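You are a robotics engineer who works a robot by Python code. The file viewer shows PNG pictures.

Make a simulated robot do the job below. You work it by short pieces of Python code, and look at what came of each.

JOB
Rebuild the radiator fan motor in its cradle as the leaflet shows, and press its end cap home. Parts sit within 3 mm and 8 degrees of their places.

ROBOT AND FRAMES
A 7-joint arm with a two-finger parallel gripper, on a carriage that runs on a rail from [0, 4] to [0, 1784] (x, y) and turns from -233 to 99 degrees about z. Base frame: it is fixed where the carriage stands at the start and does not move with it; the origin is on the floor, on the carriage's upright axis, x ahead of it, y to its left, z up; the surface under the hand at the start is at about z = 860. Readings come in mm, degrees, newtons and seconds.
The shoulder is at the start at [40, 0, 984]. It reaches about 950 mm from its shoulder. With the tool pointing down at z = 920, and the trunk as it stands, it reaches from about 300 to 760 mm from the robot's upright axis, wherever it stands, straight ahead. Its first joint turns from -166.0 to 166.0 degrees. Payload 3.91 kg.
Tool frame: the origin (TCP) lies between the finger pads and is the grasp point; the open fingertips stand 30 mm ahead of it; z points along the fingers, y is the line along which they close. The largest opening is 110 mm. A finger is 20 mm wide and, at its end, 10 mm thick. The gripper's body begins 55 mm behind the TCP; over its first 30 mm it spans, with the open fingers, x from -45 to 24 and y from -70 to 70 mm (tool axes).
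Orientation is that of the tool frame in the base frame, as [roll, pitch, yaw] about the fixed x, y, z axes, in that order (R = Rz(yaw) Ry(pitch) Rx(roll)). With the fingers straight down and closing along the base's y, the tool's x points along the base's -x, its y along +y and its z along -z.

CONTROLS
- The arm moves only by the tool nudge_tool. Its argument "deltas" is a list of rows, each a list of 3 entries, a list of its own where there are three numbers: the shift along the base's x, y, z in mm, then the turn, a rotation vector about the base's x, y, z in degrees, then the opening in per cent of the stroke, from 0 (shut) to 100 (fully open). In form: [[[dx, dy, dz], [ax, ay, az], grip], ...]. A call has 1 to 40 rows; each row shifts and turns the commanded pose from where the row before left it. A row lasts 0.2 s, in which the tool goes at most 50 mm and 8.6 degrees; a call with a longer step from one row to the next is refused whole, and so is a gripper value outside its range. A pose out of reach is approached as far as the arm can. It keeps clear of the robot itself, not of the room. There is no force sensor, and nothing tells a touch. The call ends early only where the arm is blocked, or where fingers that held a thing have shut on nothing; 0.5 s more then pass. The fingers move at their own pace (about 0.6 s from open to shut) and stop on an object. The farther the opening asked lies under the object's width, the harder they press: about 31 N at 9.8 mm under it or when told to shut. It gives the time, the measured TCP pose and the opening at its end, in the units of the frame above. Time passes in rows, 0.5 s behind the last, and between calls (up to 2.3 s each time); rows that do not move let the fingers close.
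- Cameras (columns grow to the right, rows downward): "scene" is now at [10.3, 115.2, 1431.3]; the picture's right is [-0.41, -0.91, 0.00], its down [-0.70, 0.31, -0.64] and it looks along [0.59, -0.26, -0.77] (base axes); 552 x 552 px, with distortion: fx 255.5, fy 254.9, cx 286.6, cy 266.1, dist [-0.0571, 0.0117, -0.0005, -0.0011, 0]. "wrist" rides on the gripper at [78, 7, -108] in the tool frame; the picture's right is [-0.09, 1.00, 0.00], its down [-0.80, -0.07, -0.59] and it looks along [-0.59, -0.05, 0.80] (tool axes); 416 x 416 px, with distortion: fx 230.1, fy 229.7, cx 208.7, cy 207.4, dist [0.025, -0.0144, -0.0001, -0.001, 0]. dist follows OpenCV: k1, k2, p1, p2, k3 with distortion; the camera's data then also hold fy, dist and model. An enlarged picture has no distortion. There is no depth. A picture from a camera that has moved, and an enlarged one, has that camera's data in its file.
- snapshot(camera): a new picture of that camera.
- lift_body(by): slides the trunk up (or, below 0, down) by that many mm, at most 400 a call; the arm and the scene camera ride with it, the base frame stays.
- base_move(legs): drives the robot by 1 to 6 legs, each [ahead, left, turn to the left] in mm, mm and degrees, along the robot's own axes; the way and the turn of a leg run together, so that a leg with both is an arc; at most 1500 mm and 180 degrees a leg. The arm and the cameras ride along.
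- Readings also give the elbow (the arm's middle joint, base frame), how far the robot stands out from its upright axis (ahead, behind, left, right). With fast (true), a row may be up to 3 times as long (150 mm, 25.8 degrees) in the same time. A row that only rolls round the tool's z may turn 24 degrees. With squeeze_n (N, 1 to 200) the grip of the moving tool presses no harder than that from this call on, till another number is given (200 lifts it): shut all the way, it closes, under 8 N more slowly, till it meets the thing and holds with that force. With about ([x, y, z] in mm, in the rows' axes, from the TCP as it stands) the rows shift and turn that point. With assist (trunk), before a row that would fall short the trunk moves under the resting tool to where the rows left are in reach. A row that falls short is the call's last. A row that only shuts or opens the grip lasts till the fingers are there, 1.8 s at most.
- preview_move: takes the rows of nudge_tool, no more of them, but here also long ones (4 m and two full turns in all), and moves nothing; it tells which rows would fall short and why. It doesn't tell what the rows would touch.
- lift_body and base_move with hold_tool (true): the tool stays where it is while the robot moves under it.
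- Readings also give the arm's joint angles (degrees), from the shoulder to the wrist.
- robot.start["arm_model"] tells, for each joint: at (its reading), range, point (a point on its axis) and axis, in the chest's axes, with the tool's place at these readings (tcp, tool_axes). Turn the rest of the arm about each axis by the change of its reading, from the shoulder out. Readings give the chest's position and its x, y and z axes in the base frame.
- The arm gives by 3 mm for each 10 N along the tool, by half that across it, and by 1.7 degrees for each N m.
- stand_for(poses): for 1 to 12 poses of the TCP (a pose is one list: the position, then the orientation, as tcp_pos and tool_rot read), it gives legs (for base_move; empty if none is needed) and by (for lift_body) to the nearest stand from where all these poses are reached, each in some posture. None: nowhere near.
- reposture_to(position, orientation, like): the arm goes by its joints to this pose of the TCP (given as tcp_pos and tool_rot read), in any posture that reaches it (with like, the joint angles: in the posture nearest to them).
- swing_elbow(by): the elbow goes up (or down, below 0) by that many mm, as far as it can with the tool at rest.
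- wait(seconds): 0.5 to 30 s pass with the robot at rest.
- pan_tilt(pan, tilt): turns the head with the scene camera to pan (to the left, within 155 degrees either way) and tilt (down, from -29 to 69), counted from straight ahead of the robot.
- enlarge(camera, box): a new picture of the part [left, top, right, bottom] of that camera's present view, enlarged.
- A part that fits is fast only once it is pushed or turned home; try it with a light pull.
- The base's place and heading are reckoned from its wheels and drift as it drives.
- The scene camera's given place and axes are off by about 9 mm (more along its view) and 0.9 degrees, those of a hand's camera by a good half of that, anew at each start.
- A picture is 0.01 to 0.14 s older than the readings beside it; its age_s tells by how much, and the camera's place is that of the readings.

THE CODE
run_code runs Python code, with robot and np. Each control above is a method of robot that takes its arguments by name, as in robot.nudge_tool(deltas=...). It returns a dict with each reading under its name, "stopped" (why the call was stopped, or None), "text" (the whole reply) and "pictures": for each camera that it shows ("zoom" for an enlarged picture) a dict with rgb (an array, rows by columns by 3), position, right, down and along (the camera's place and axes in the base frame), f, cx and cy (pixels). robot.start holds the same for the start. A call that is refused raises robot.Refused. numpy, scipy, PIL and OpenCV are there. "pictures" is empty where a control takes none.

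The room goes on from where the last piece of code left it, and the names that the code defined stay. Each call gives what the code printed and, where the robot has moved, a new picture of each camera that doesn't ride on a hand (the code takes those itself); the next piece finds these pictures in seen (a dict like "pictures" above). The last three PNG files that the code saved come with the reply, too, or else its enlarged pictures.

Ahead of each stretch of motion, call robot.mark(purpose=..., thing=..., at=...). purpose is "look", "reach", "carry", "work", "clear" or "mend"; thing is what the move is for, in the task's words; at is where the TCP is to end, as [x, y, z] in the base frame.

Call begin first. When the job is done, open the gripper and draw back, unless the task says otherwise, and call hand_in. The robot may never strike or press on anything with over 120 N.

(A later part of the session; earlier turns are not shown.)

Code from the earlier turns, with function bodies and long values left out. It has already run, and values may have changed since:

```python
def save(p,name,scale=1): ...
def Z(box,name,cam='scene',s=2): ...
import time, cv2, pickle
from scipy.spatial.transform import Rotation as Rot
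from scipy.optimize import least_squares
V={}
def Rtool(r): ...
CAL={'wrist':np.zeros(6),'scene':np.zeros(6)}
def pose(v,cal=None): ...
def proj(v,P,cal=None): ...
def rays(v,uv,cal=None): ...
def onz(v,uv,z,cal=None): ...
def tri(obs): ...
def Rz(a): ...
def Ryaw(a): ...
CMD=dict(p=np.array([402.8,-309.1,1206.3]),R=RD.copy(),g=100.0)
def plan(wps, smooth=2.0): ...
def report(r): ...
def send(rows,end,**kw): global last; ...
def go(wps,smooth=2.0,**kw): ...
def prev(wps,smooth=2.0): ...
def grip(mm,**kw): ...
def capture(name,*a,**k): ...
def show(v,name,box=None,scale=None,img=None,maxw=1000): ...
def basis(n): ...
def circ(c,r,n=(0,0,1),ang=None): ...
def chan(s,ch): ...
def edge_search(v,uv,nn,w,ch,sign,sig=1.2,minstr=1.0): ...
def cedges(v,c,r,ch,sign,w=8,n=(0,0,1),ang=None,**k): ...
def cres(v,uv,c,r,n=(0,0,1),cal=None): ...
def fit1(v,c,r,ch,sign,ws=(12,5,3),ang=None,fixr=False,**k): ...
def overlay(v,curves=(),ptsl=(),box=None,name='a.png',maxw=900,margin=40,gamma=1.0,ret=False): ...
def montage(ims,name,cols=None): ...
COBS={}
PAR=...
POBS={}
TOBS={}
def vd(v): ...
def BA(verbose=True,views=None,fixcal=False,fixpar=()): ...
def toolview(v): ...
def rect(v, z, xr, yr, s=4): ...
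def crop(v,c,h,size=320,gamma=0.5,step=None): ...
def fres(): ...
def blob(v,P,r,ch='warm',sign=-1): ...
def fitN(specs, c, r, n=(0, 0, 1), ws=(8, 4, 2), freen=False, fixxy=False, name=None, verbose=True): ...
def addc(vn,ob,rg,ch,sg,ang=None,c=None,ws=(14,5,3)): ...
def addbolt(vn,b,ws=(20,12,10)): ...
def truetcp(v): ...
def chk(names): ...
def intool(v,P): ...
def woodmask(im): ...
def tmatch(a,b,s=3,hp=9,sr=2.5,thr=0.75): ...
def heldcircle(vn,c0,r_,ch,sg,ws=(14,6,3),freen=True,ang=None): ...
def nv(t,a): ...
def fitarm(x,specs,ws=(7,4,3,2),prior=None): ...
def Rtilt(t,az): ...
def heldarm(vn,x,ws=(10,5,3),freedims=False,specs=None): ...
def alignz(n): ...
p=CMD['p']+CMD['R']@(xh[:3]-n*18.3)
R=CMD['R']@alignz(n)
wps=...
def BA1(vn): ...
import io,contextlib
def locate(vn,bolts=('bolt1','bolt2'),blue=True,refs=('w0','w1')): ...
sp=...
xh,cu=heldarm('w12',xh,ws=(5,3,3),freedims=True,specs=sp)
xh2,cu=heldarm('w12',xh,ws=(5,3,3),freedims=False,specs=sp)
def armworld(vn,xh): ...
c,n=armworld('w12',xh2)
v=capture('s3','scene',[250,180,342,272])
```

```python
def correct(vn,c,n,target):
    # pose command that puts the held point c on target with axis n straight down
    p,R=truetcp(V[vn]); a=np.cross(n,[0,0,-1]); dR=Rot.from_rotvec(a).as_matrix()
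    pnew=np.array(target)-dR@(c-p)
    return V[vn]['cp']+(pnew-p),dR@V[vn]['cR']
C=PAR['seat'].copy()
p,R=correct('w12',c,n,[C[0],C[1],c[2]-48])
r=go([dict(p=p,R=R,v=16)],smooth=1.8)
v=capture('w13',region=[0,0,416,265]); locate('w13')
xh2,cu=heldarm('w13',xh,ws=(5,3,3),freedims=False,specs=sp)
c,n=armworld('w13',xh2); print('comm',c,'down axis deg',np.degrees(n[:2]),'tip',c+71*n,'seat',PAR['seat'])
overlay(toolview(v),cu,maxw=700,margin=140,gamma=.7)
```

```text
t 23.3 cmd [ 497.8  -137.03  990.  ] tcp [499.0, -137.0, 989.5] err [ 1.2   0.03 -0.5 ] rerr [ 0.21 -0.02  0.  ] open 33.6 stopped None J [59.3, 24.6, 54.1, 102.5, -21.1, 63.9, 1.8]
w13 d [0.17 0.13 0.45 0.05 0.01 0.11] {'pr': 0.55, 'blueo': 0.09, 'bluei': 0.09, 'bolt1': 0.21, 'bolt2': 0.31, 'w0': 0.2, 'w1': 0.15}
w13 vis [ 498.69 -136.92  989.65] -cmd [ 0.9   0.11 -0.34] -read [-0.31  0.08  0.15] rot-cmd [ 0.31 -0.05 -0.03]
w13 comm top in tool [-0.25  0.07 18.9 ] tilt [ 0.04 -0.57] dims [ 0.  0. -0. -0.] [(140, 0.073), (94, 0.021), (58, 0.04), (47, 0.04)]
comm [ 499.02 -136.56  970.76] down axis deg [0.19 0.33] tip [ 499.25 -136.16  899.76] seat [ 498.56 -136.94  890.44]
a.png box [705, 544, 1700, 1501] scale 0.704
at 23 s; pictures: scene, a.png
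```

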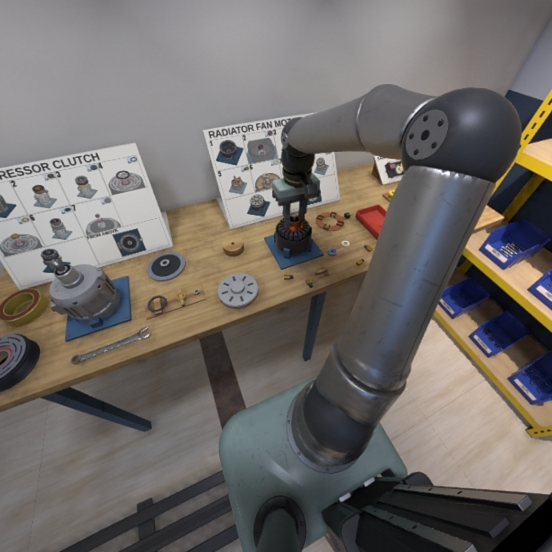

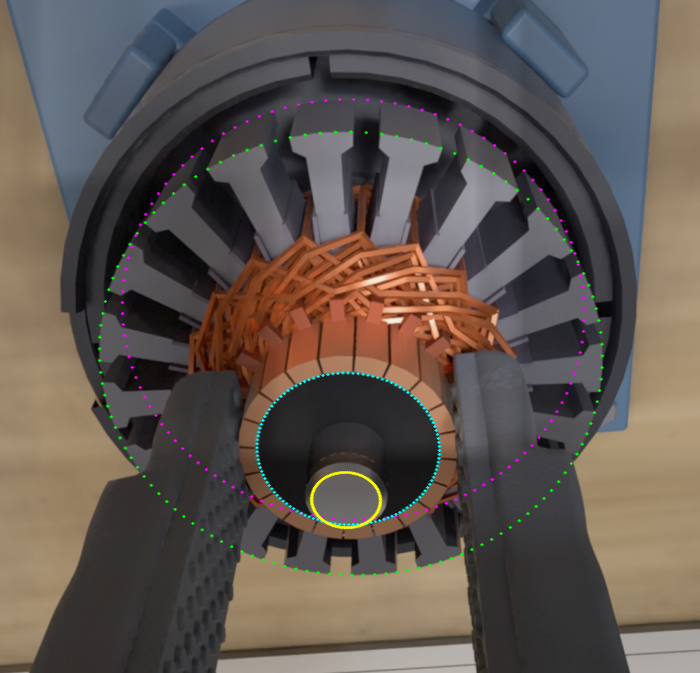

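```python
p0=CMD['p'].copy()
r=go([dict(p=p0+[-0.6,-0.7,-4],v=4),dict(p=p0+[-0.6,-0.7,-14],v=4)],smooth=1.2)
v=capture('w14',region=[0,0,416,265]); locate('w14')
xh2,cu=heldarm('w14',xh,ws=(8,5,3),freedims=False,specs=sp)
c,n=armworld('w14',xh2); print('comm',c,'down axis deg',np.degrees(n[:2]),'tip',c+71*n,'seat',PAR['seat'])
overlay(toolview(v),cu,maxw=500,margin=140,gamma=.7)
```

```text
t 24.5 cmd [ 497.2  -137.73  976.  ] tcp [496.0, -136.2, 975.6] err [-1.2   1.53 -0.4 ] rerr [ 0.21 -0.02  0.  ] open 33.6 stopped None J [58.7, 25.4, 53.2, 103.7, -22.0, 62.1, 2.3]
w14 d [ 0.05 -0.92  0.43 -0.03  0.06 -0.08] {'pr': 0.67, 'blueo': 0.13, 'bluei': 0.09, 'bolt1': 0.11, 'bolt2': 0.4, 'w0': 0.19, 'w1': 0.17}
w14 vis [ 498.04 -137.8   976.11] -cmd [ 0.85 -0.06  0.11] -read [ 2.04 -1.6   0.51] rot-cmd [ 0.29 -0.03 -0.03]
w14 comm top in tool [ 0.22  0.16 18.1 ] tilt [-0.06 -0.54] dims [-0. -0. -0.  0.] [(140, 0.034), (77, 0.129), (52, 0.032)]
comm [ 497.89 -137.36  958.02] down axis deg [0.27 0.34] tip [ 498.22 -136.94  887.02] seat [ 498.56 -136.94  890.44]
a.png box [704, 542, 1702, 1502] scale 0.501
at 25 s; pictures: scene, a.png
```

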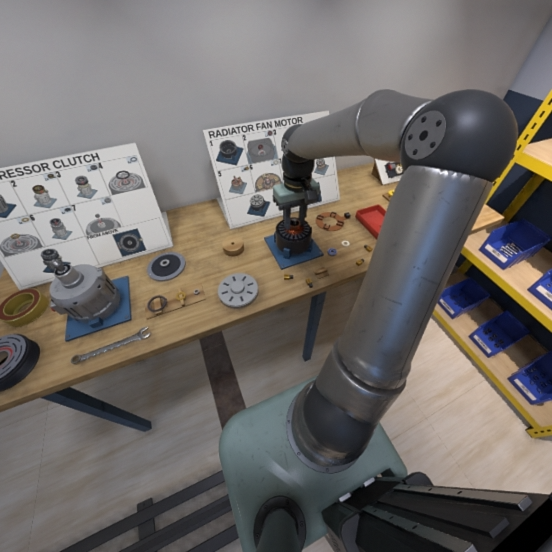

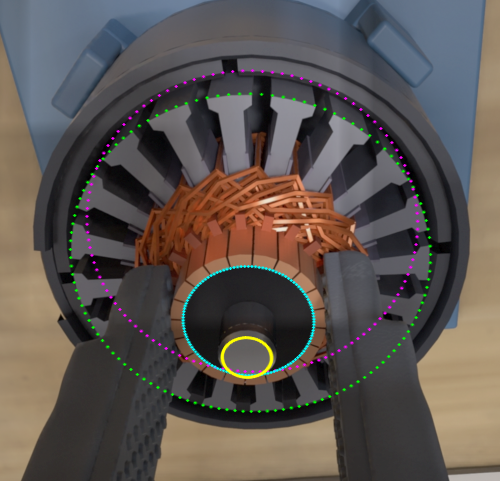

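```python
p0=CMD['p'].copy()
r=go([dict(p=p0+[0.2,0.2,-15.5],v=6)],smooth=1.3)
v=capture('w15',region=[0,0,416,265]); locate('w15')
cb,nb,e=heldcircle('w15',[-0.29,0.07,18.9],14.27,'warm',1,ang=np.r_[0:140:2,220:360:2],freen=False)
p,R=truetcp(v); print('comm world',p+R@cb)
overlay(toolview(v),ptsl=[e],maxw=500,margin=340,gamma=.7)
```

```text
t 25.5 cmd [ 497.4  -137.53  960.5 ] tcp [496.6, -137.5, 963.6] err [-0.8   0.03  3.1 ] rerr [ 0.21 -0.12  0.  ] open 33.6 stopped None J [57.9, 26.3, 52.3, 104.8, -22.9, 60.4, 3.0]
w15 d [ 1.74 -0.23 -0.91 -0.01 -0.    0.03] {'pr': 1.02, 'blueo': 0.11, 'bluei': 0.1, 'bolt1': 0.1, 'bolt2': 0.17, 'w0': 0.23, 'w1': 0.21}
w15 vis [ 497.72 -137.8   962.67] -cmd [ 0.33 -0.27  2.17] -read [ 1.12 -0.3  -0.93] rot-cmd [ 0.24 -0.02 -0.02]
w15 in tool [-0.24  0.06 18.8 ] tilt deg [-0. -0.] 140 0.038
comm world [ 498.03 -137.47  943.87]
a.png box [728, 732, 1669, 1592] scale 0.531
at 26 s; pictures: scene, a.png
```

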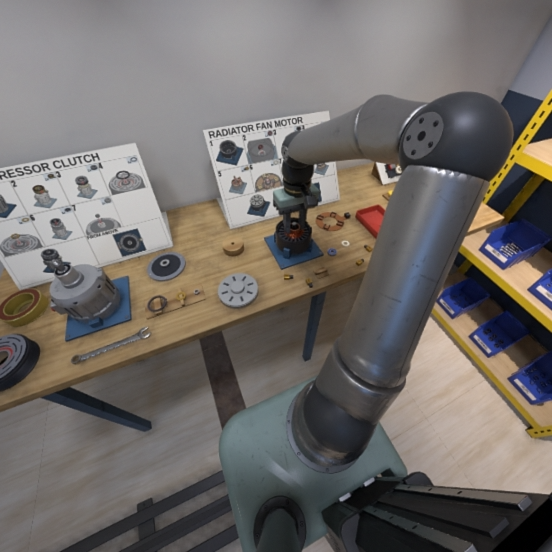

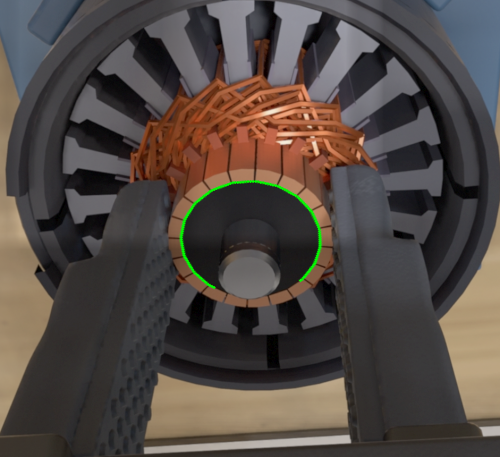

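```python
BA(False); print(CAL['wrist'],{k:PAR[k] for k in ['seat','rim','r_rim_o','zt','blue','bolt1','bolt2','bolt4']})
zt=PAR['zt'][0]
def gridrect(vn,z,c,h,s,gamma=0.7,step=10):
    im=rect(V[vn],z,(c[0]-h[0],c[0]+h[0]),(c[1]-h[1],c[1]+h[1]),s); im=(255*(im/255.)**gamma).astype(np.uint8)
    for x in np.arange(np.ceil((c[0]-h[0])/step)*step,c[0]+h[0],step):
        Y=int(round((c[0]+h[0]-x)*s)); cv2.putText(im,'%d'%x,(0,Y+4),0,0.33,(255,255,0),1)
        for y in np.arange(np.ceil((c[1]-h[1])/step)*step,c[1]+h[1],step):
            X=int(round((c[1]+h[1]-y)*s)); cv2.circle(im,(X,Y),1,(0,255,255),-1); cv2.putText(im,'%d'%y,(X-14,10),0,0.33,(255,255,0),1)
    return im
gaps=np.r_[-25:25:1.5,65:115:1.5,155:205:1.5]
cP,rP,_,E=fitN([('w0','red',-1,np.r_[-25:25:1.5,65:115:1.5]),('w1','red',-1,np.r_[-25:25:1.5,-125:-100:1]),('s0','red',-1,np.r_[-25:25:1.5])],[560,-304,zt+2],49,name='plate outer')
cP2,rP2,_,E=fitN([('w0','red',1,np.r_[155:205:1.5,65:115:1.5,-115:-65:1.5]),('w1','red',1,np.r_[155:205:1.5,65:115:1.5]),('w12','red',1,np.r_[155:205:1.5,65:115:1.5])],[560,-304,zt+2],26,name='plate inner')
montage([gridrect(n,zt+2,(560,-316),(56,72),5) for n in ['w0','w12']],'a.png')
montage([gridrect(n,PAR['rim'][2],(498.5,-186),(22,16),10,0.5,5) for n in ['w0','w1','w6','w15']],'b.png')
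```

```text
[ 5.9  -5.52 -2.95  0.13 -0.44 -0.23] {'seat': array([ 498.46, -136.91,  890.43]), 'rim': array([ 498.46, -136.91,  933.78]), 'r_rim_o': array([52.74]), 'zt': array([859.46]), 'blue': array([ 428.25, -234.91,  866.95]), 'bolt1': array([ 436.51, -198.6 ,  868.66]), 'bolt2': array([436.89, -74.91, 868.66]), 'bolt4': array([560.66, -75.38, 868.66])}
plate outer [ 558.46 -304.59  862.28] r 48.62 n  mad 0.052 [68, 55, 31]
plate inner [ 558.5  -304.63  862.25] r 25.75 n  mad 0.033 [91, 66, 66]
at 26 s; pictures: a.png, b.png
```

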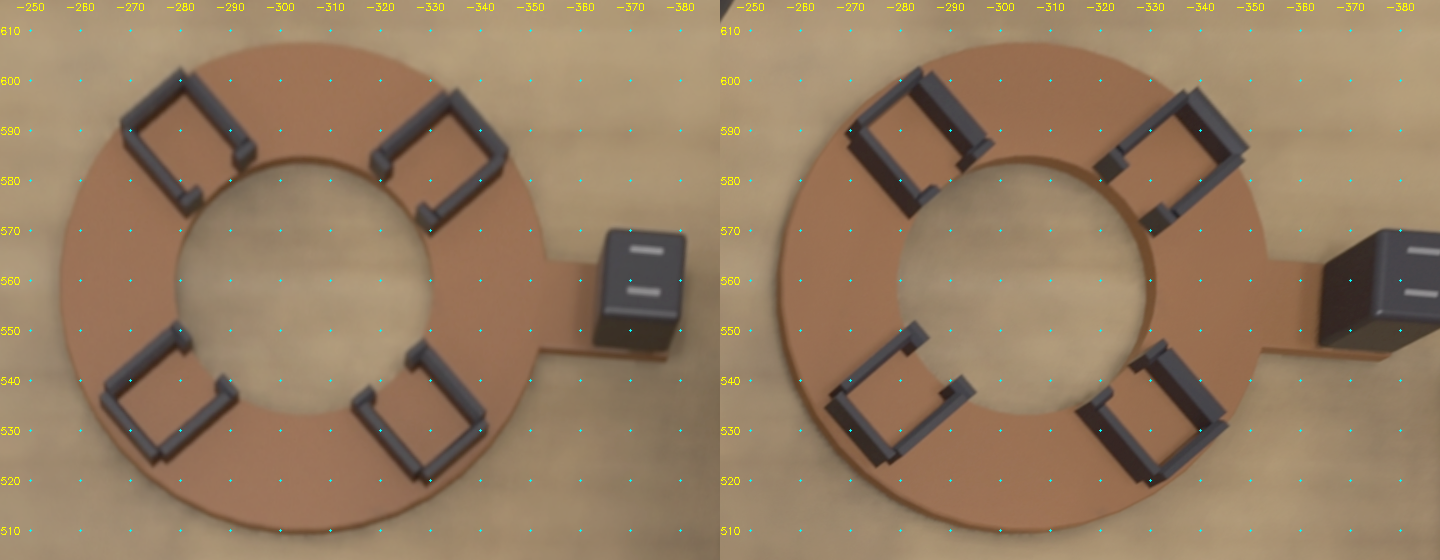

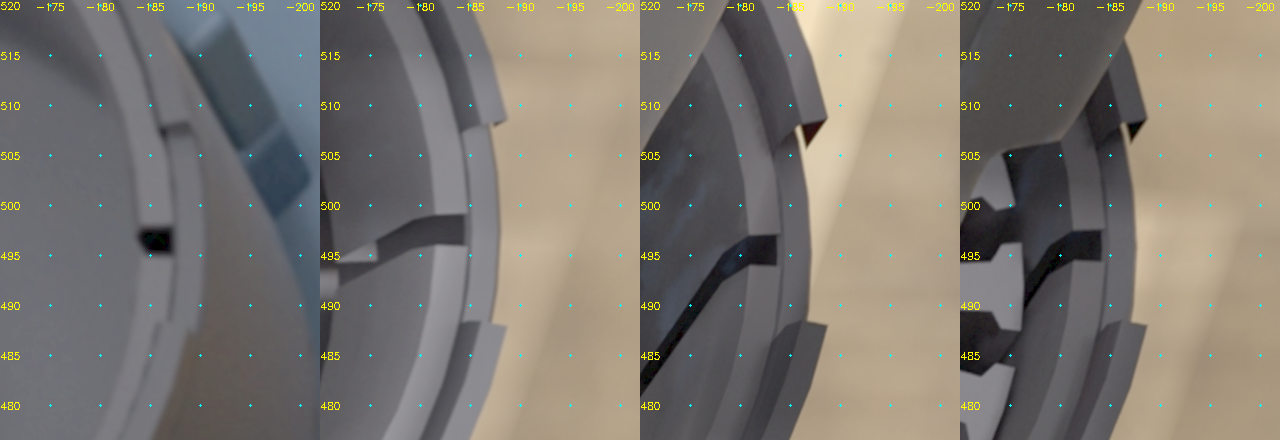

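```python
print('tray corner',tri([('s0',(1074,255)),('w0',(598,968))]))
print('conn',tri([('s0',(1017.5,273.5)),('w0',(687,971.5)),('w1',(120,898))]))
montage([gridrect(n,877,(550,-385),(30,35),7) for n in ['w0','w12']]+[gridrect('w0',885,(550,-385),(30,35),7)],'a.png')
```

```text
tray corner (array([ 543.98, -398.83,  887.78]), [0.16, 0.16])
conn (array([ 553.27, -369.8 ,  877.23]), [0.34, 0.32, 0.38])
at 26 s; pictures: a.png
```

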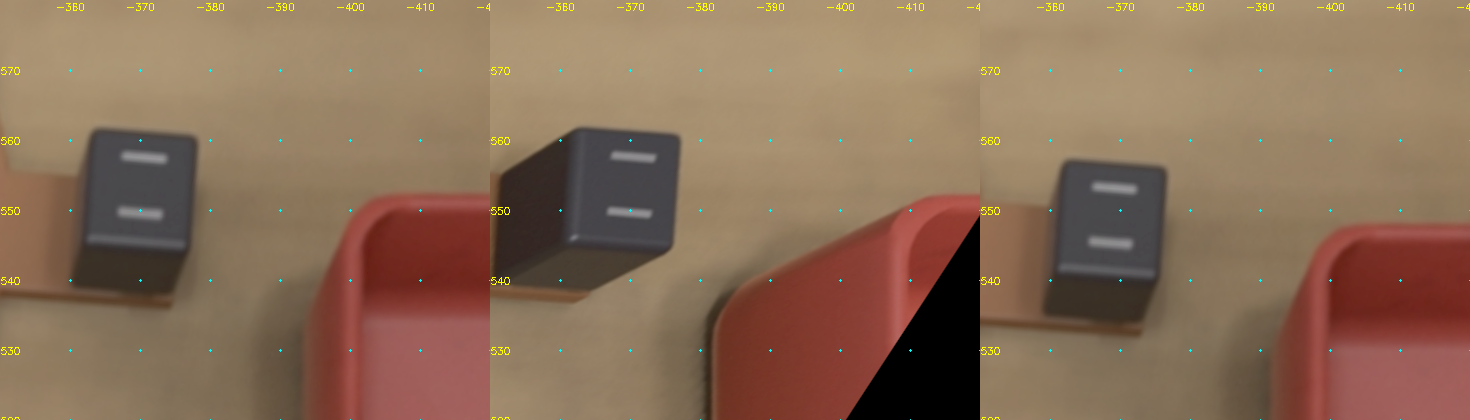

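```python
robot.mark(purpose='clear',thing='armature',at=[498,-137,1000])
r=grip(46)
v=capture('w16',region=[135,105,265,235])
robot.mark(purpose='reach',thing='brush plate',at=[554,-370,897])
p0=CMD['p'].copy()
wps=[dict(p=[498,-137.5,1008],v=25),dict(p=[510,-190,1005]),dict(p=[551,-362,965],R=Ryaw(-4.2),g=24),dict(p=[553.3,-369.8,921],v=22)]
r=go(wps)
v=capture('w17',region=[0,0,416,265])
overlay(v,[circ(cP,48.6)],box=[0,0,2500,1600],maxw=1000,gamma=.7)
```

```text
t 26.1 cmd [ 497.4  -137.53  960.5 ] tcp [498.1, -138.1, 959.7] err [ 0.7  -0.57 -0.8 ] rerr [0.21 0.08 0.1 ] open 46.5 stopped None J [57.8, 26.6, 52.1, 104.8, -23.1, 60.3, 3.1]
t 29.0 cmd [ 553.3 -369.8  921. ] tcp [552.9, -369.3, 921.7] err [-0.4  0.5  0.7] rerr [ 0.09 -0.11  0.1 ] open 24.3 stopped None J [58.5, 49.5, 42.0, 70.4, -32.3, 71.7, -12.8]
a.png box [0, 0, 2490, 1592] scale 0.402
at 29 s; pictures: scene, a.png
```

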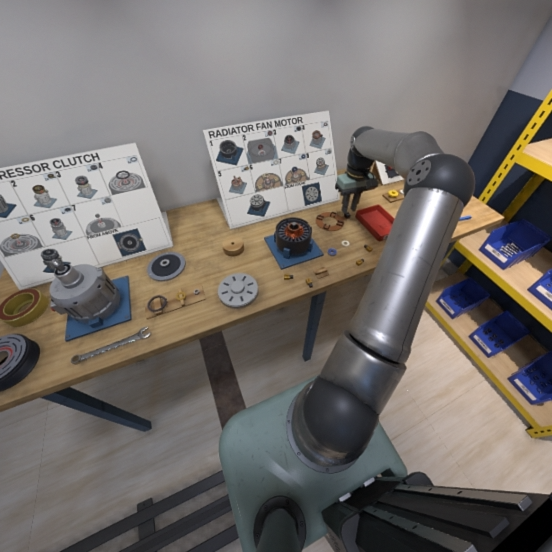

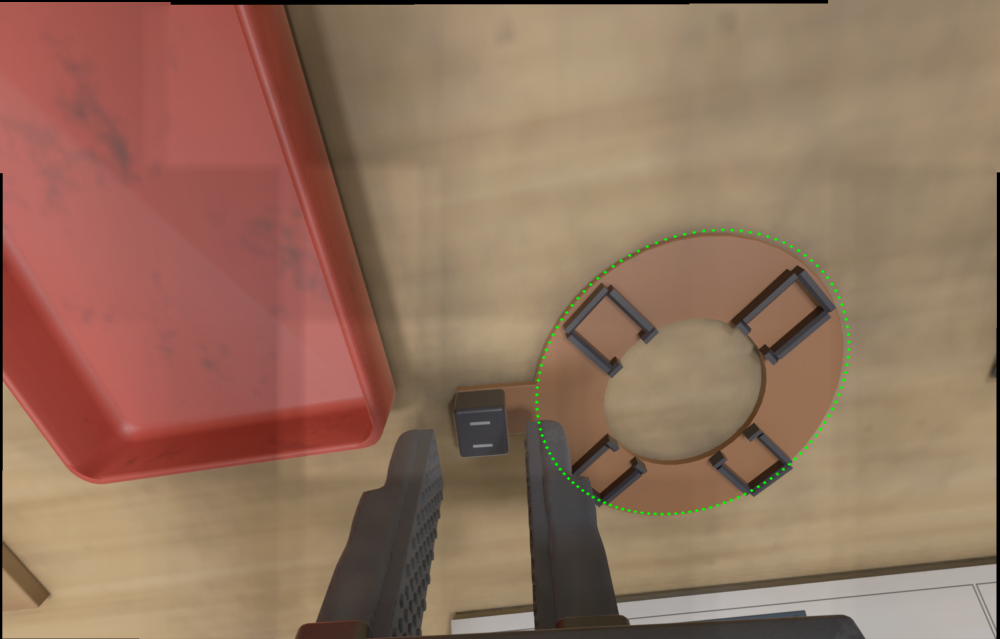

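```python
def heldplate(vn,x,ws=(25,10,4,3),free=True,ao=np.r_[155:205:1.,100:120:1.],ai=np.r_[-25:25:1.,-110:-70:1.],ch='red'):
    v=toolview(V[vn]); x=np.array(x,float)
    for w in ws:
        n=[x[3],x[4],1]
        E=[cedges(v,x[:3],48.62,ch,-1,w,n=n,ang=ao,minstr=1),cedges(v,x[:3],25.75,ch,1,w,n=n,ang=ai,minstr=1)]
        s=least_squares(lambda x:np.concatenate([cres(v,e,x[:3],r_,[x[3],x[4],1])[0] for e,r_ in zip(E,(48.62,25.75))]+[x[3:]*(0.01 if free and w<6 else 1e3)]),x,loss='soft_l1',f_scale=0.08); x=s.x
    print(vn,'plate',x[:3],'tilt',np.degrees(x[3:]),[len(e) for e in E],round(float(np.median(np.abs(s.fun))),3)); return x,E
xp,E=heldplate('w17',[0,65,59,0,0],free=False)
v=V['w17']; v['d']=np.zeros(6); p,R=truetcp(v); v['d'][:3]=cP-(p+R@xp[:3])
for a in ['w0','w1','w12']: tmatch(a,'w17')
BA1('w17'); chk(['w17']); print('plate by table',intool('w17',cP),'conn',intool('w17',[553.7,-370,876.5]))
V['_t']=toolview(v)
a=gridrect('_t',xp[2],(0,52),(55,68),5); b=gridrect('_t',xp[2]-14.3,(0,0),(18,18),15,step=5)
montage([a,b],'a.png')
v=capture('s4','scene',[250,190,342,282]); C=PAR['seat']
overlay(v,[circ([C[0],C[1],943.9],14.2),circ([C[0],C[1],956.3],5)],margin=110,maxw=600,name='b.png',gamma=.7)
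```

```text
w17 plate [-1.58 64.5  59.47] tilt [-0. -0.] [70, 90] 0.039
w0 w17 52 46 shift [-0.07  0.07] sd [0.1  0.12] res [0.07 0.11]
w1 w17 44 42 shift [-0.05  0.12] sd [0.07 0.12] res [0.06 0.1 ]
w12 w17 31 27 shift [-0.04  0.12] sd [0.09 0.1 ] res [0.06 0.09]
w17 d [-1.21  0.75  1.17  0.04  0.05 -0.02] {'pr': 0.98, 'w0': 0.31, 'w1': 0.25, 'w12': 0.32}
w17 vis [ 552.38 -369.19  921.36] -cmd [-0.92  0.61  0.36] -read [-0.52  0.11 -0.34] rot-cmd [0.28 0.04 0.08]
plate by table [-1.48 64.58 59.39] conn [-1.42 -0.93 44.86]
b.png box [125, 85, 405, 353] scale 2.143
at 29 s; pictures: a.png, b.png
```

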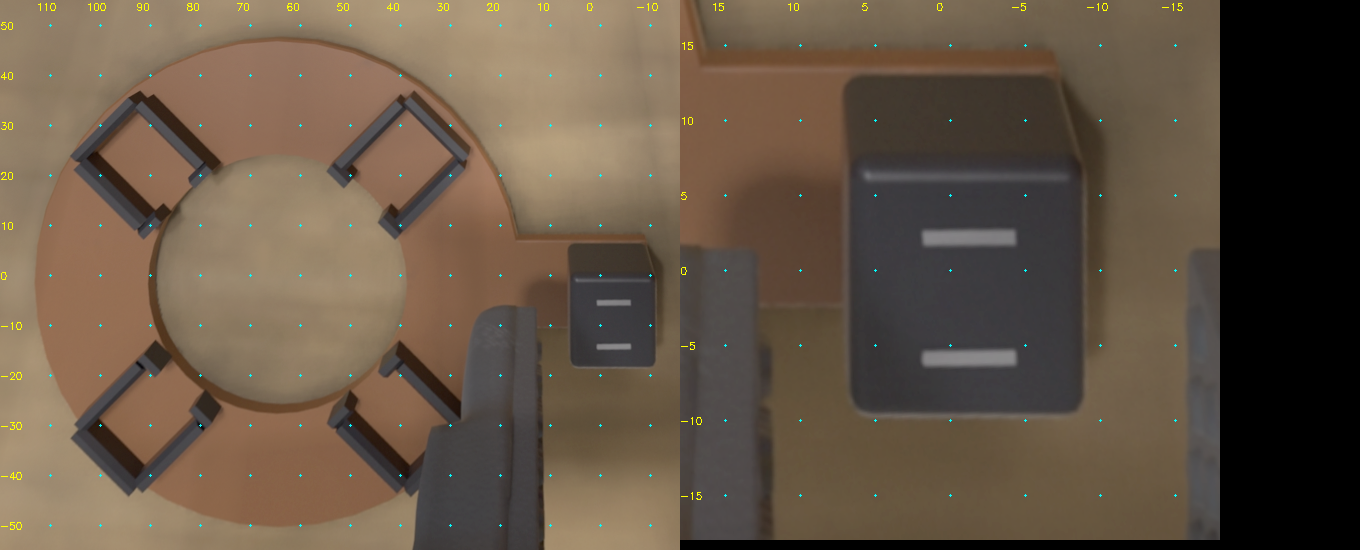

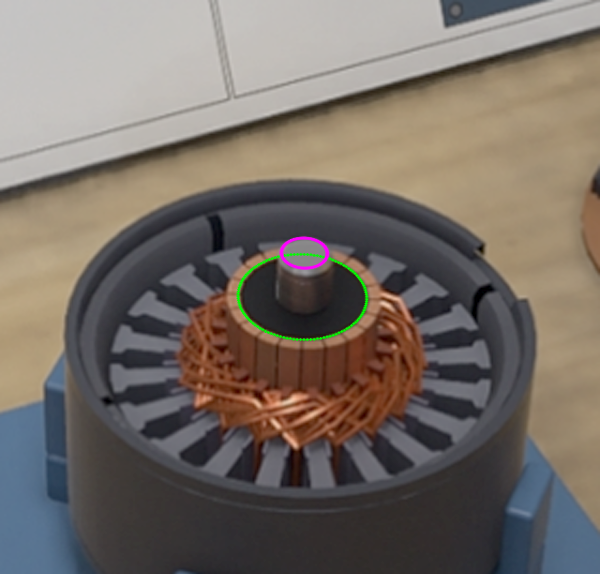

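```python
r=go([dict(p=CMD['p']+CMD['R']@[-1.4,-0.8,10],v=10),dict(p=CMD['p']+CMD['R']@[-1.4,-0.8,24.8],v=10)],smooth=1.4)
v=capture('w18',region=[175,105,375,235]); 
AO=np.r_[155:200:1.,95:120:1.]; AI=np.r_[-25:25:1.,-90:-70:1.]
xp,E=heldplate('w18',[0,65.4,34.6,0,0],ao=AO,ai=AI)
if abs(xp[0])<2 and abs(xp[1]-65.4)<1.5 and abs(xp[2]-34.6)<1.5:
    r=grip(0,squeeze_n=22)
    v=capture('w19',region=[175,105,375,235]); xp,E=heldplate('w19',xp,ao=AO,ai=AI)
overlay(v,ptsl=E,box=[0,0,3000,3000],maxw=700,gamma=.7)
```

```text
t 30.0 cmd [ 554.64 -370.7   896.2 ] tcp [555.6, -370.1, 896.3] err [0.96 0.6  0.1 ] rerr [ 0.2  -0.01  0.1 ] open 24.3 stopped None J [58.7, 51.6, 42.4, 71.5, -34.2, 69.6, -11.7]
w18 plate [ 0.33 65.26 33.53] tilt [ 0.12 -0.32] [70, 70] 0.028
t 30.9 cmd [ 554.64 -370.7   896.2 ] tcp [555.6, -370.1, 896.7] err [0.96 0.6  0.5 ] rerr [ 0.09 -0.11  0.1 ] open 14.8 stopped None J [58.7, 51.5, 42.4, 71.5, -34.2, 69.5, -11.7]
w19 plate [ 0.34 65.72 34.1 ] tilt [ 0.1  -0.25] [70, 69] 0.029
a.png box [0, 0, 1197, 781] scale 0.585
at 31 s; pictures: scene, a.png
```

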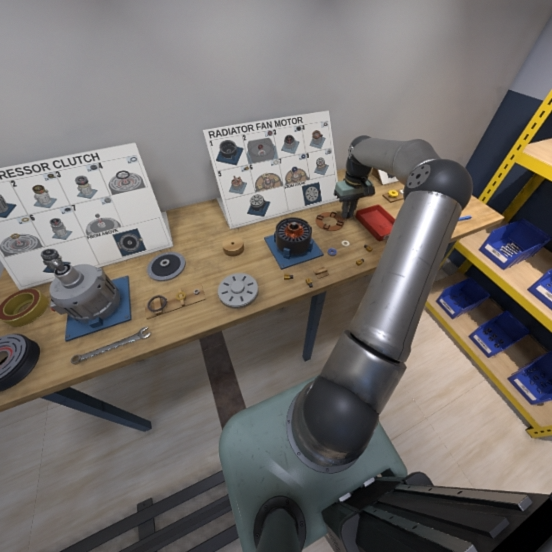

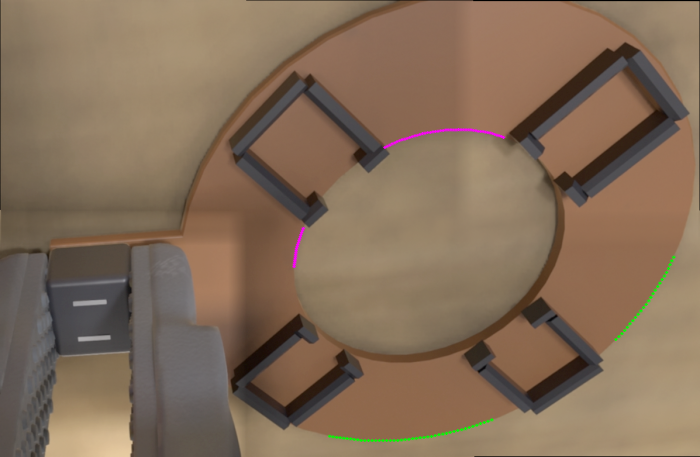

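```python
C=PAR['seat'].copy()
Rp=Ryaw(-0.25); tgt=np.array([C[0],C[1],0])-Rp@[xp[0],xp[1],0]
robot.mark(purpose='carry',thing='brush plate',at=[499,-203,966])
r=go([dict(p=[553,-365,960],v=28),dict(p=[535,-325,1012],v=32),dict(p=[tgt[0],tgt[1],1010],R=Rp,v=32),dict(T=0.4),dict(p=[tgt[0],tgt[1],979],v=14)])
v=capture('w20',region=[0,0,416,265])
xp,E=heldplate('w20',xp,ws=(12,6,4,3),ao=AO,ai=AI)
overlay(v,ptsl=E,box=[0,0,3000,3000],maxw=1000,gamma=.7)
```

```text
t 34.0 cmd [ 498.51 -202.62  979.  ] tcp [498.6, -200.8, 980.3] err [0.09 1.82 1.3 ] rerr [-0.2  -0.1   0.05] open 14.8 stopped None J [62.5, 28.4, 51.7, 99.0, -24.5, 64.5, -3.3]
w20 plate [-0.56 66.33 34.98] tilt [ 0.21 -0.4 ] [70, 25] 0.055
a.png box [0, 0, 2490, 1592] scale 0.402
at 34 s; pictures: scene, a.png
```

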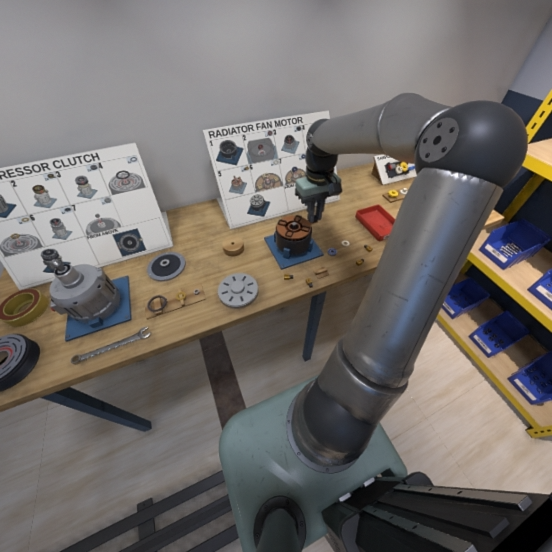

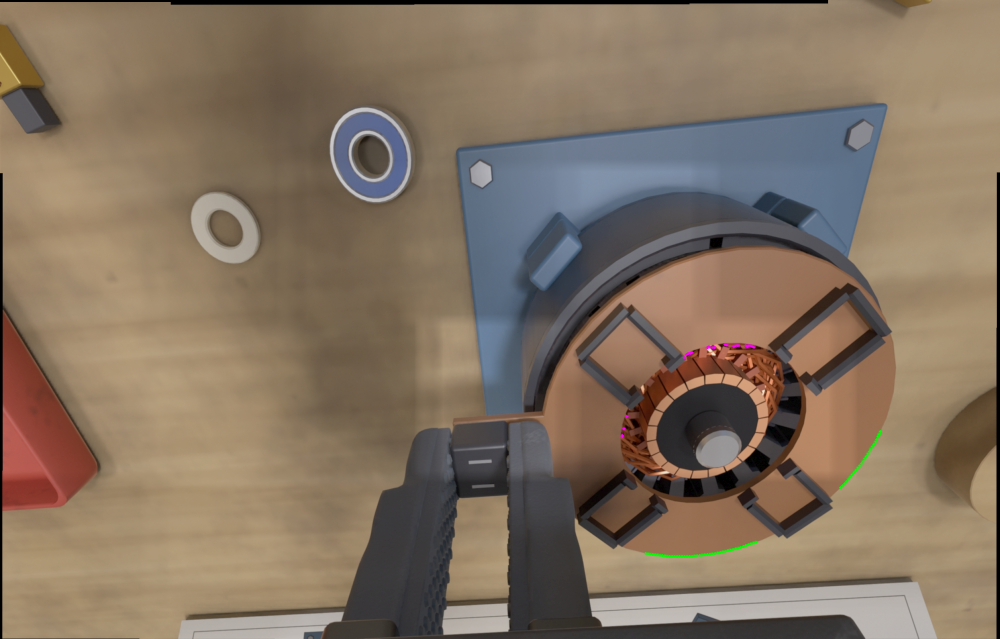

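```python
def toolshift(a,b,z,centres,h=9,s=8):
    out=[]
    for c in centres:
        A=rect(toolview(V[a]),z,(c[0]-h,c[0]+h),(c[1]-h,c[1]+h),s).astype(np.float32); B=rect(toolview(V[b]),z,(c[0]-h-3,c[0]+h+3),(c[1]-h-3,c[1]+h+3),s).astype(np.float32)
        f=lambda I:(I[...,0]-I[...,2])/(I.sum(2)+30)
        r=cv2.matchTemplate(f(B),f(A),cv2.TM_CCOEFF_NORMED); y,x=np.unravel_index(r.argmax(),r.shape); out.append([-(y-3*s)/s,-(x-3*s)/s,r.max()])
    return np.array(out)
print(toolshift('w19','w20',32,[(0.3+sx*27,65.7+sy*27) for sx in (1,-1) for sy in (1,-1)],h=7))
locate('w20')
xp=np.array([0.34,65.72,34.1,0.002,-0.004])
p,R=truetcp(V['w20']); cw=p+R@xp[:3]; nw=R@[xp[3],xp[4],1]; print('plate world',cw,np.degrees(nw[:2]),'conn',p+R@[0.2,0,30],'seat',C)
cb,nb,e=heldcircle('w20',intool('w20',[C[0],C[1],943.9]),14.27,'warm',1,ang=np.r_[0:100:2,200:360:2],freen=False); print('comm world',p+R@cb)
```

```text
[[0.   0.   0.99]
 [0.   0.   1.  ]
 [0.   0.   0.98]
 [0.   0.   0.95]]
w20 d [-0.85  0.29 -1.02 -0.05  0.02 -0.07] {'pr': 0.78, 'blueo': 0.08, 'bluei': 0.1, 'bolt1': 0.05, 'bolt2': 0.27, 'w0': 0.2, 'w1': 0.24}
w20 vis [ 498.31 -201.85  978.63] -cmd [-0.2   0.77 -0.37] -read [-0.29 -1.05 -1.67] rot-cmd [-0.04 -0.1   0.05]
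plate world [ 498.26 -136.16  944.48] [-0.01 -0.27] conn [ 498.16 -201.87  948.63] seat [ 498.46 -136.91  890.43]
w20 in tool [ 0.12 64.77 35.19] tilt deg [0. 0.] 130 0.035
comm world [ 498.48 -137.11  943.39]
at 34 s; pictures: none, as the robot has not moved
```

```python
p0=CMD['p'].copy()
r=go([dict(p=p0+[0.25,-0.85,-5],v=5),dict(p=p0+[0.25,-0.85,-12.0],v=3.5)],smooth=1.2)
v=capture('w21',region=[0,0,416,265]); locate('w21')
print(toolshift('w19','w21',32,[(0.3+sx*27,65.7+sy*27) for sx in (1,-1) for sy in (1,-1)],h=7))
p,R=truetcp(v); print('plate world',p+R@xp[:3])
v2=capture('s5','scene',[250,190,342,282])
montage([overlay(v,box=[1000,450,2350,1450],maxw=750,gamma=.7,ret=True),overlay(v2,box=[110,110,450,400],maxw=650,gamma=.7,ret=True)],'a.png')
```

```text
t 35.3 cmd [ 498.76 -203.47  967.  ] tcp [498.8, -202.3, 966.3] err [ 0.04  1.17 -0.7 ] rerr [-0.1  -0.1   0.05] open 14.8 stopped None J [62.1, 29.2, 50.9, 99.7, -25.2, 63.1, -2.9]
w21 d [-1.54 -0.11  0.95  0.07  0.06 -0.04] {'pr': 1.0, 'blueo': 0.1, 'bluei': 0.12, 'bolt1': 0.16, 'bolt2': 0.22, 'w0': 0.24, 'w1': 0.27}
w21 vis [ 498.28 -203.41  966.86] -cmd [-0.49  0.06 -0.14] -read [-0.52 -1.11  0.56] rot-cmd [-0.01 -0.08  0.05]
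[[ 0.    0.    0.99]
 [ 0.    0.    1.  ]
 [ 0.    0.    0.98]
 [-0.12 -0.12  0.94]]
plate world [ 498.22 -137.7   932.74]
at 35 s; pictures: scene, a.png
```

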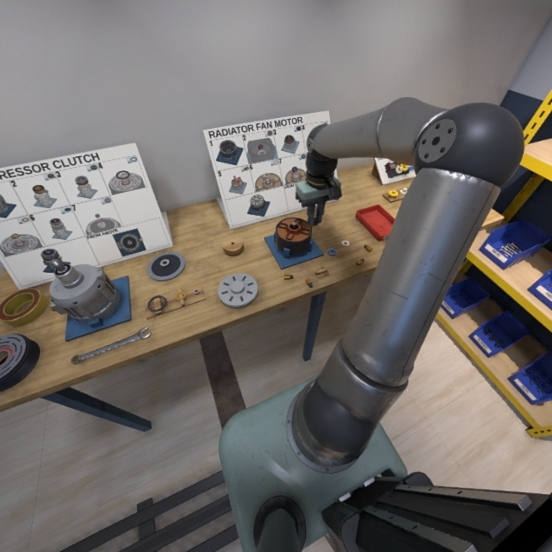

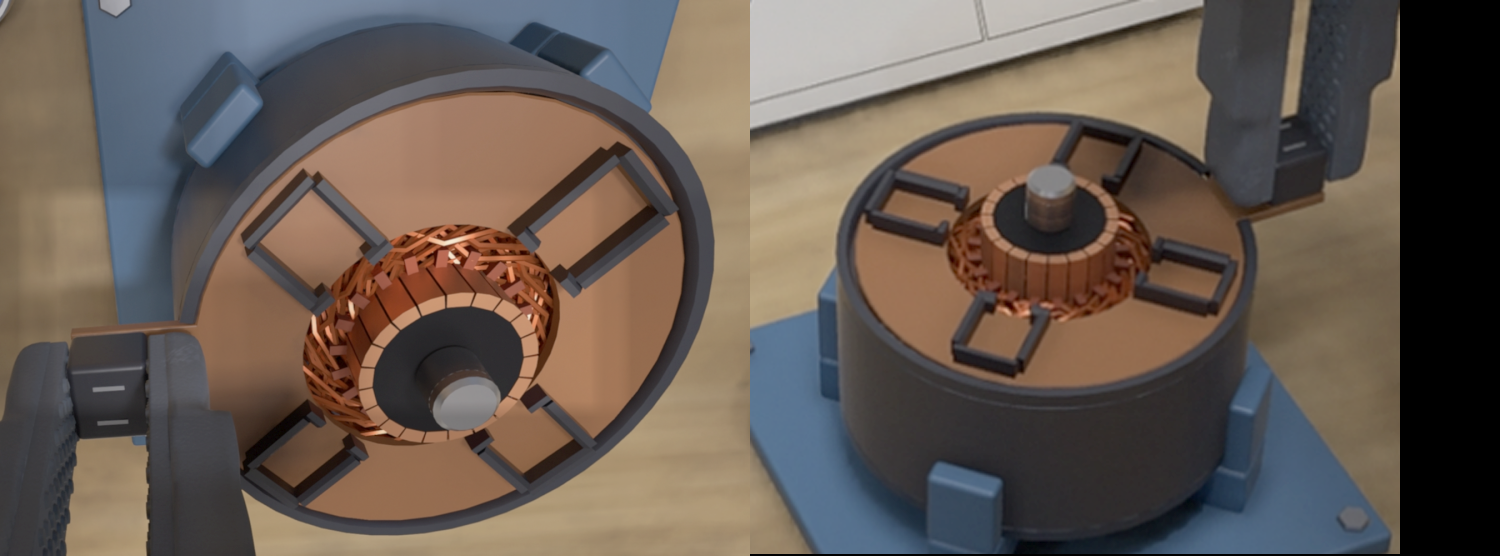

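```python
p0=CMD['p'].copy()
r=send([[[0.2,0.6,-0.5],[0,0,0],0],[[0,0,0],[0,0,0],0],[[0,0,0],[0,0,0],23/1.1],[[0,0,0],[0,0,0],23/1.1]],dict(p=p0+[0.2,0.6,-0.5],g=23/1.1))
v=capture('w22',region=[0,0,416,265]); locate('w22')
v2=capture('s6','scene',[250,190,342,282])
montage([gridrect(n,932.3,(C[0],C[1]-4),(56,60),6) for n in ['w22','s6']],'a.png')
BR={'A':[('s0',(651,647)),('w0',(1666,387))],'B':[('s0',(785,675)),('w0',(1517,239))],'C':[('s0',(1089,561)),('w0',(888,312))],'D':[('s0',(1151,480)),('w0',(687,467))]}
BP={k:tri(o)[0] for k,o in BR.items()}; print(BP)
montage([gridrect(n,871.5,BP[k],(20,20),8,step=10) for n in ['w0','s0'] for k in 'ABCD'],'b.png',4)
```

```text
t 36.4 cmd [ 498.96 -202.87  966.5 ] tcp [498.6, -202.4, 966.4] err [-0.36  0.47 -0.1 ] rerr [-0.1  -0.1   0.15] open 23.1 stopped None J [61.9, 29.3, 50.9, 99.8, -25.3, 63.0, -2.7]
w22 d [-0.14  0.96  0.08  0.06  0.04 -0.1 ] {'pr': 0.7, 'blueo': 0.1, 'bluei': 0.09, 'bolt1': 0.08, 'bolt2': 0.09, 'w0': 0.21, 'w1': 0.25}
w22 vis [ 498.71 -202.58  965.81] -cmd [-0.26  0.29 -0.69] -read [ 0.11 -0.18 -0.59] rot-cmd [ 0.01 -0.09  0.06]
{'A': array([396.46, -69.54, 871.04]), 'B': array([ 357.21, -118.26,  871.42]), 'C': array([ 359.21, -285.43,  870.6 ]), 'D': array([ 392.51, -346.27,  870.27])}
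at 36 s; pictures: scene, a.png, b.png
```

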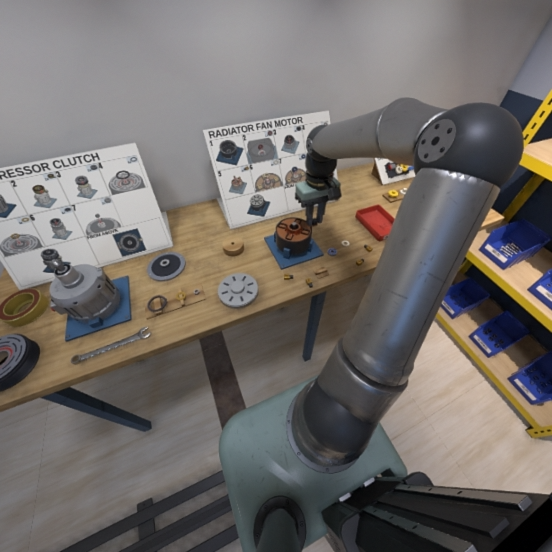

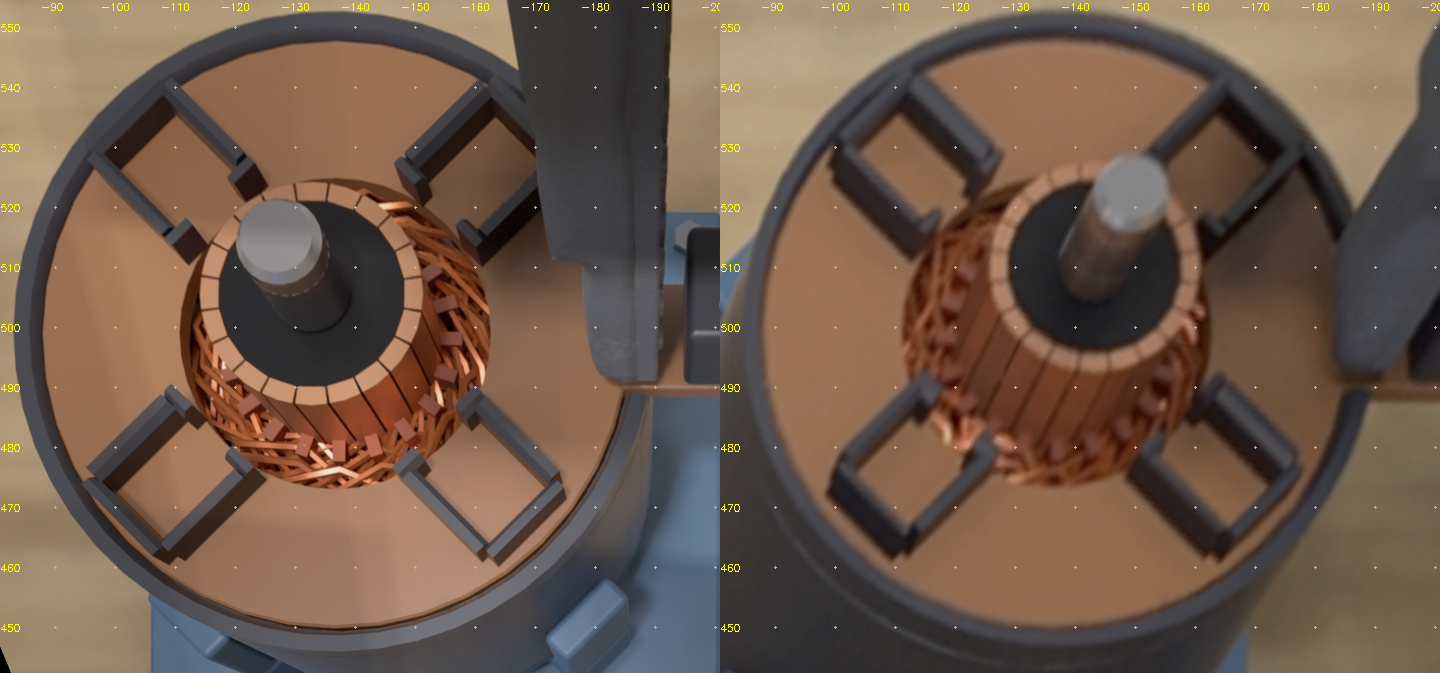

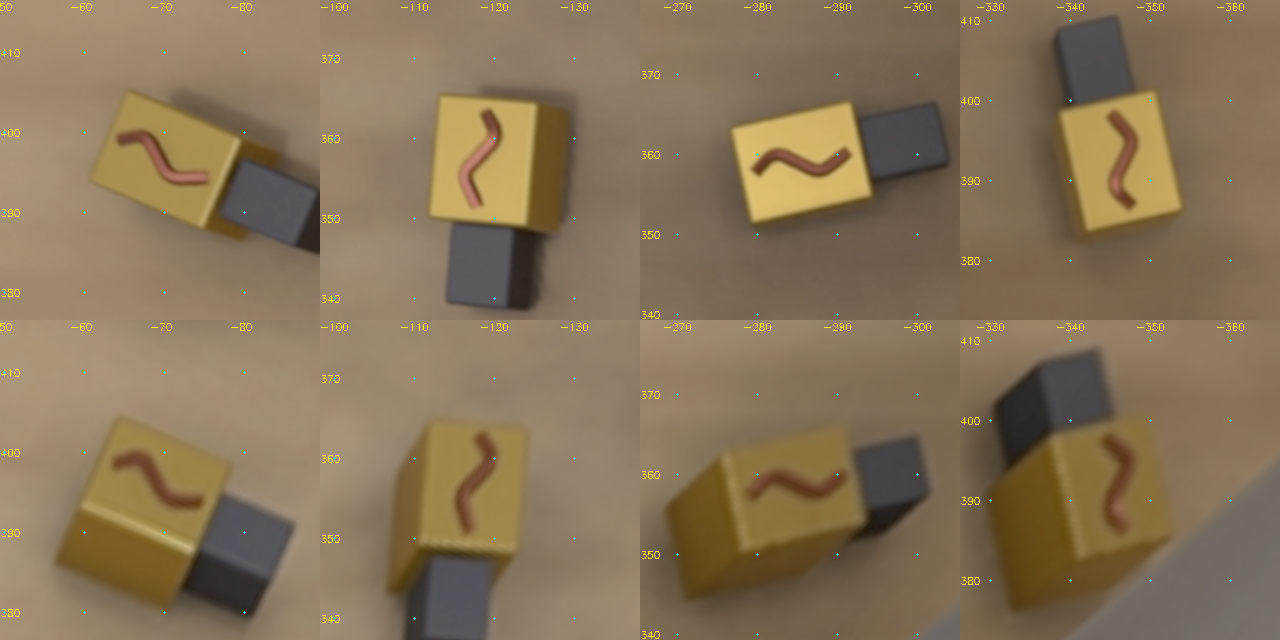

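```python
_chan=chan
def chan(s,ch):
    R,G,B=s
    if ch=='sat': return 200*(R-B)/(R+B+12)
    return _chan(s,ch)
def face_pts(v,f,P,n=12):
    # f: u0,w0,u1,w1,nu,nw,z0,z1 ; P: x,y,yaw,z
    R=Rz(P[2])[:2,:2]; a=P[:2]+R@f[0:2]; b=P[:2]+R@f[2:4]; nn=R@f[4:6]
    cam=pose(v)[0]; z=P[3]+(f[6] if (cam[:2]-a)@nn>0 else f[7])
    t=np.linspace(0,1,n)[:,None]; return np.c_[a+(b-a)*t,np.full(n,z)],nn,z
def face_edges(v,f,P,ch,sg,w,n=12):
    X,nn,z=face_pts(v,np.array(f,float),P,n); uv=proj(v,X); tg=uv[-1]-uv[0]; m=np.array([tg[1],-tg[0]]); m/=np.linalg.norm(m)
    d=(proj(v,X[0]+[nn[0],nn[1],0])[0]-uv[0])@m; m*=np.sign(d)
    return edge_search(v,uv,np.tile(m,(n,1)),max(2,round(w*abs(d))),ch,sg,minstr=1.0)
def face_res(v,f,P,e):
    X,nn,z=face_pts(v,np.array(f,float),P,2); return (onz(v,e,z)[:,:2]-X[0,:2])@nn
def fitfaces(model,x,free,ws=(1.0,0.6,0.4),verbose=True):
    # model(x) -> list of (view, face, pose, ch, sign)
    x=np.array(x,float); free=np.array(free)
    for w in ws:
        E=[face_edges(V[vn],f,P,ch,sg,w) for vn,f,P,ch,sg in model(x)]; x0=x.copy()
        def fn(y):
            xx=x0.copy(); xx[free]=y
            return np.concatenate([face_res(V[m[0]],m[1],m[2],e) for m,e in zip(model(xx),E) if len(e)]+[(y-x0[free])*0.02])
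        s=least_squares(fn,x[free],loss='soft_l1' if w>0.7 else 'cauchy',f_scale=0.08); x[free]=s.x
    if verbose: print(x,'n',sum(len(e) for e in E),'mad',round(float(np.median(np.abs(s.fun))),3))
    EE={}
    for m,e in zip(model(x),E): EE.setdefault(m[0],[]).append(e)
    return x,{k:np.vstack(e) for k,e in EE.items()}
def holder_faces(d):
    wi,wo,uo,ui,h=d
    return [(ui+4,wi,uo-3,wi,0,-1,0,h),(ui+4,-wi,uo-3,-wi,0,1,0,h),(ui+1,wo,uo-1,wo,0,1,0,h),(ui+1,-wo,uo-1,-wo,0,-1,0,h),(uo,-3.5,uo,3.5,-1,0,0,h)]
def plate_model(views,hs=(45,135,-135,-45)):
    return lambda x:[(vn,f,np.array([x[0],x[1],x[2]+a,x[3]]),'sat',1) for vn in views for a in hs for f in holder_faces(x[4:9])]
xt,E=fitfaces(plate_model(['w17','w1','w12','w0']),[cP[0],cP[1],-4.1,862.25,6.8,8.8,43.5,27,4],[0,1,2,3,4,5,6,8])
def holder_curves(x,a):
    wi,wo,uo,ui,h=x[4:9]; out=[]
    for z in (0,h):
        c=[(ui,wi),(uo,wi),(uo,-wi),(ui,-wi),(ui,wi)]; P=np.vstack([np.linspace(c[i],c[i+1],20) for i in range(4)])
        out.append(np.c_[P@Rz(x[2]+a)[:2,:2].T+x[:2],np.full(len(P),x[3]+z)])
    return out
ims=[overlay('w17',holder_curves(xt,a),maxw=350,gamma=.6,ret=True) for a in (45,135,-135)]
xH,E=fitfaces(plate_model(['w22'],(45,135,-135)),[C[0],C[1],0,932.3,*xt[4:]],[0,1,2,3])
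ims+=[overlay('w22',holder_curves(xH,a),maxw=350,gamma=.6,ret=True) for a in (45,135,-135)]
montage(ims,'a.png',3)
def brush_faces(d):
    L,W,H=d
    return [(-L+1.2,W,L-1.2,W,0,1,0,H),(-L+1.2,-W,L-1.2,-W,0,-1,0,H),(-L,-W+1.2,-L,W-1.2,-1,0,0,H),(L,-3,L,3,1,0,H-1.2,H)]
def brush_model(views): return lambda x:[(vn,f,x[:4],'sat',-1) for vn in views for f in brush_faces(x[4:7])]
BX={}
for k,(x,y,a) in dict(A=(397,-69.5,-113),B=(357.4,-118.2,175),C=(359.2,-285.5,-77),D=(392.6,-346.3,13)).items():
    BX[k],E=fitfaces(brush_model(['w0','s0']),[x,y,a,859.5,7.7,6.2,11],[0,1,2,4,5,6])
```

```text
[ 558.72 -304.84   -4.24  862.86    7.14    9.3    43.41   27.      3.3 ] n 704 mad 0.118
[ 497.77 -137.88   -0.34  934.53    7.14    9.3    43.41   27.      3.3 ] n 133 mad 0.038
[ 396.93  -69.67 -113.06  859.5     8.04    6.05   10.7 ] n 89 mad 0.038
[ 357.35 -117.86  175.01  859.5     8.12    6.42   10.38] n 96 mad 0.04
[ 359.44 -285.85  -77.4   859.5     7.89    6.25   10.55] n 84 mad 0.037
[ 393.21 -346.88   12.89  859.5     7.86    6.24   10.13] n 96 mad 0.048
at 36 s; pictures: a.png
```

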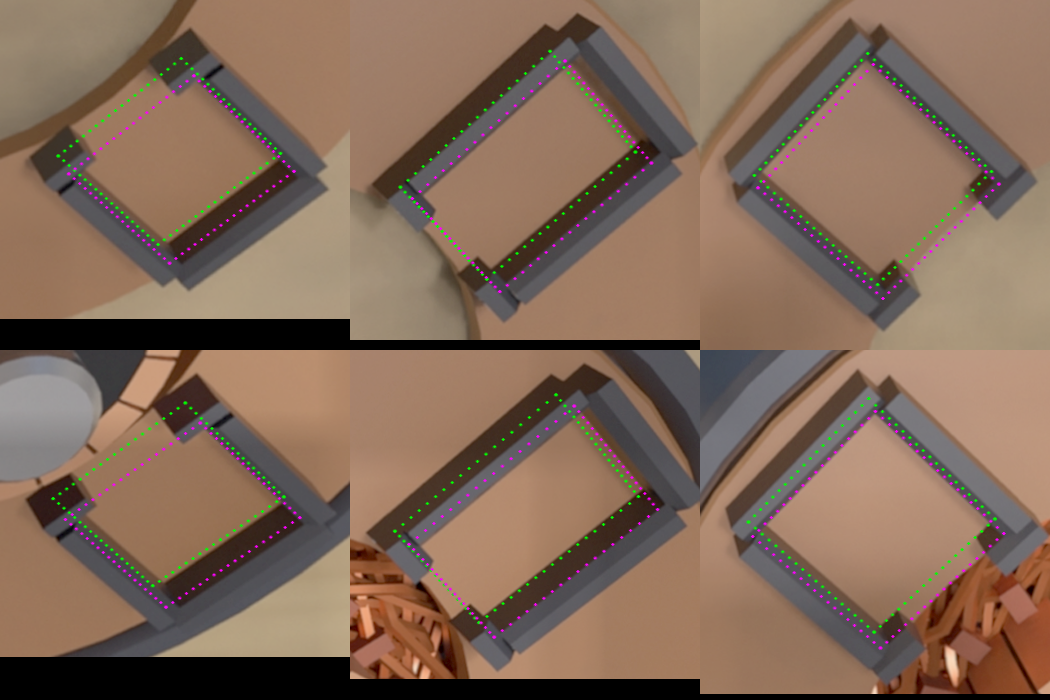

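```python
def plate_model(views,hs=(45,135,-135,-45)):
    return lambda x:[(vn,f,np.array([x[0],x[1],x[2]+a,x[3]]),'R',1) for vn in views for a in hs for f in holder_faces(x[4:9])]
xt,E=fitfaces(plate_model(['w17','w1','w12','w0']),[cP[0],cP[1],-4.1,862.25,6.7,8.9,43.0,27,4.6],[0,1,2,3,4,5,6,8])
ims=[overlay('w17',holder_curves(xt,a),maxw=400,gamma=.6,ret=True) for a in (45,135,-135)]
xH,E=fitfaces(plate_model(['w22'],(45,135,-135)),[C[0],C[1],0,932.3,*xt[4:]],[0,1,2,3])
xH2,E=fitfaces(plate_model(['w22','s6'],(45,135,-135)),[C[0],C[1],0,932.3,*xt[4:]],[0,1,2,3])
ims+=[overlay('w22',holder_curves(xH,a),maxw=400,gamma=.6,ret=True) for a in (45,135,-135)]
montage(ims,'a.png',3)
```

```text
[ 558.56 -304.63   -4.24  862.53    6.77    9.41   44.25   27.      3.81] n 876 mad 0.03
[ 498.75 -136.79   -0.3   932.72    6.77    9.41   44.25   27.      3.81] n 167 mad 0.017
[ 498.78 -136.76   -0.31  932.75    6.77    9.41   44.25   27.      3.81] n 343 mad 0.058
at 36 s; pictures: a.png
```

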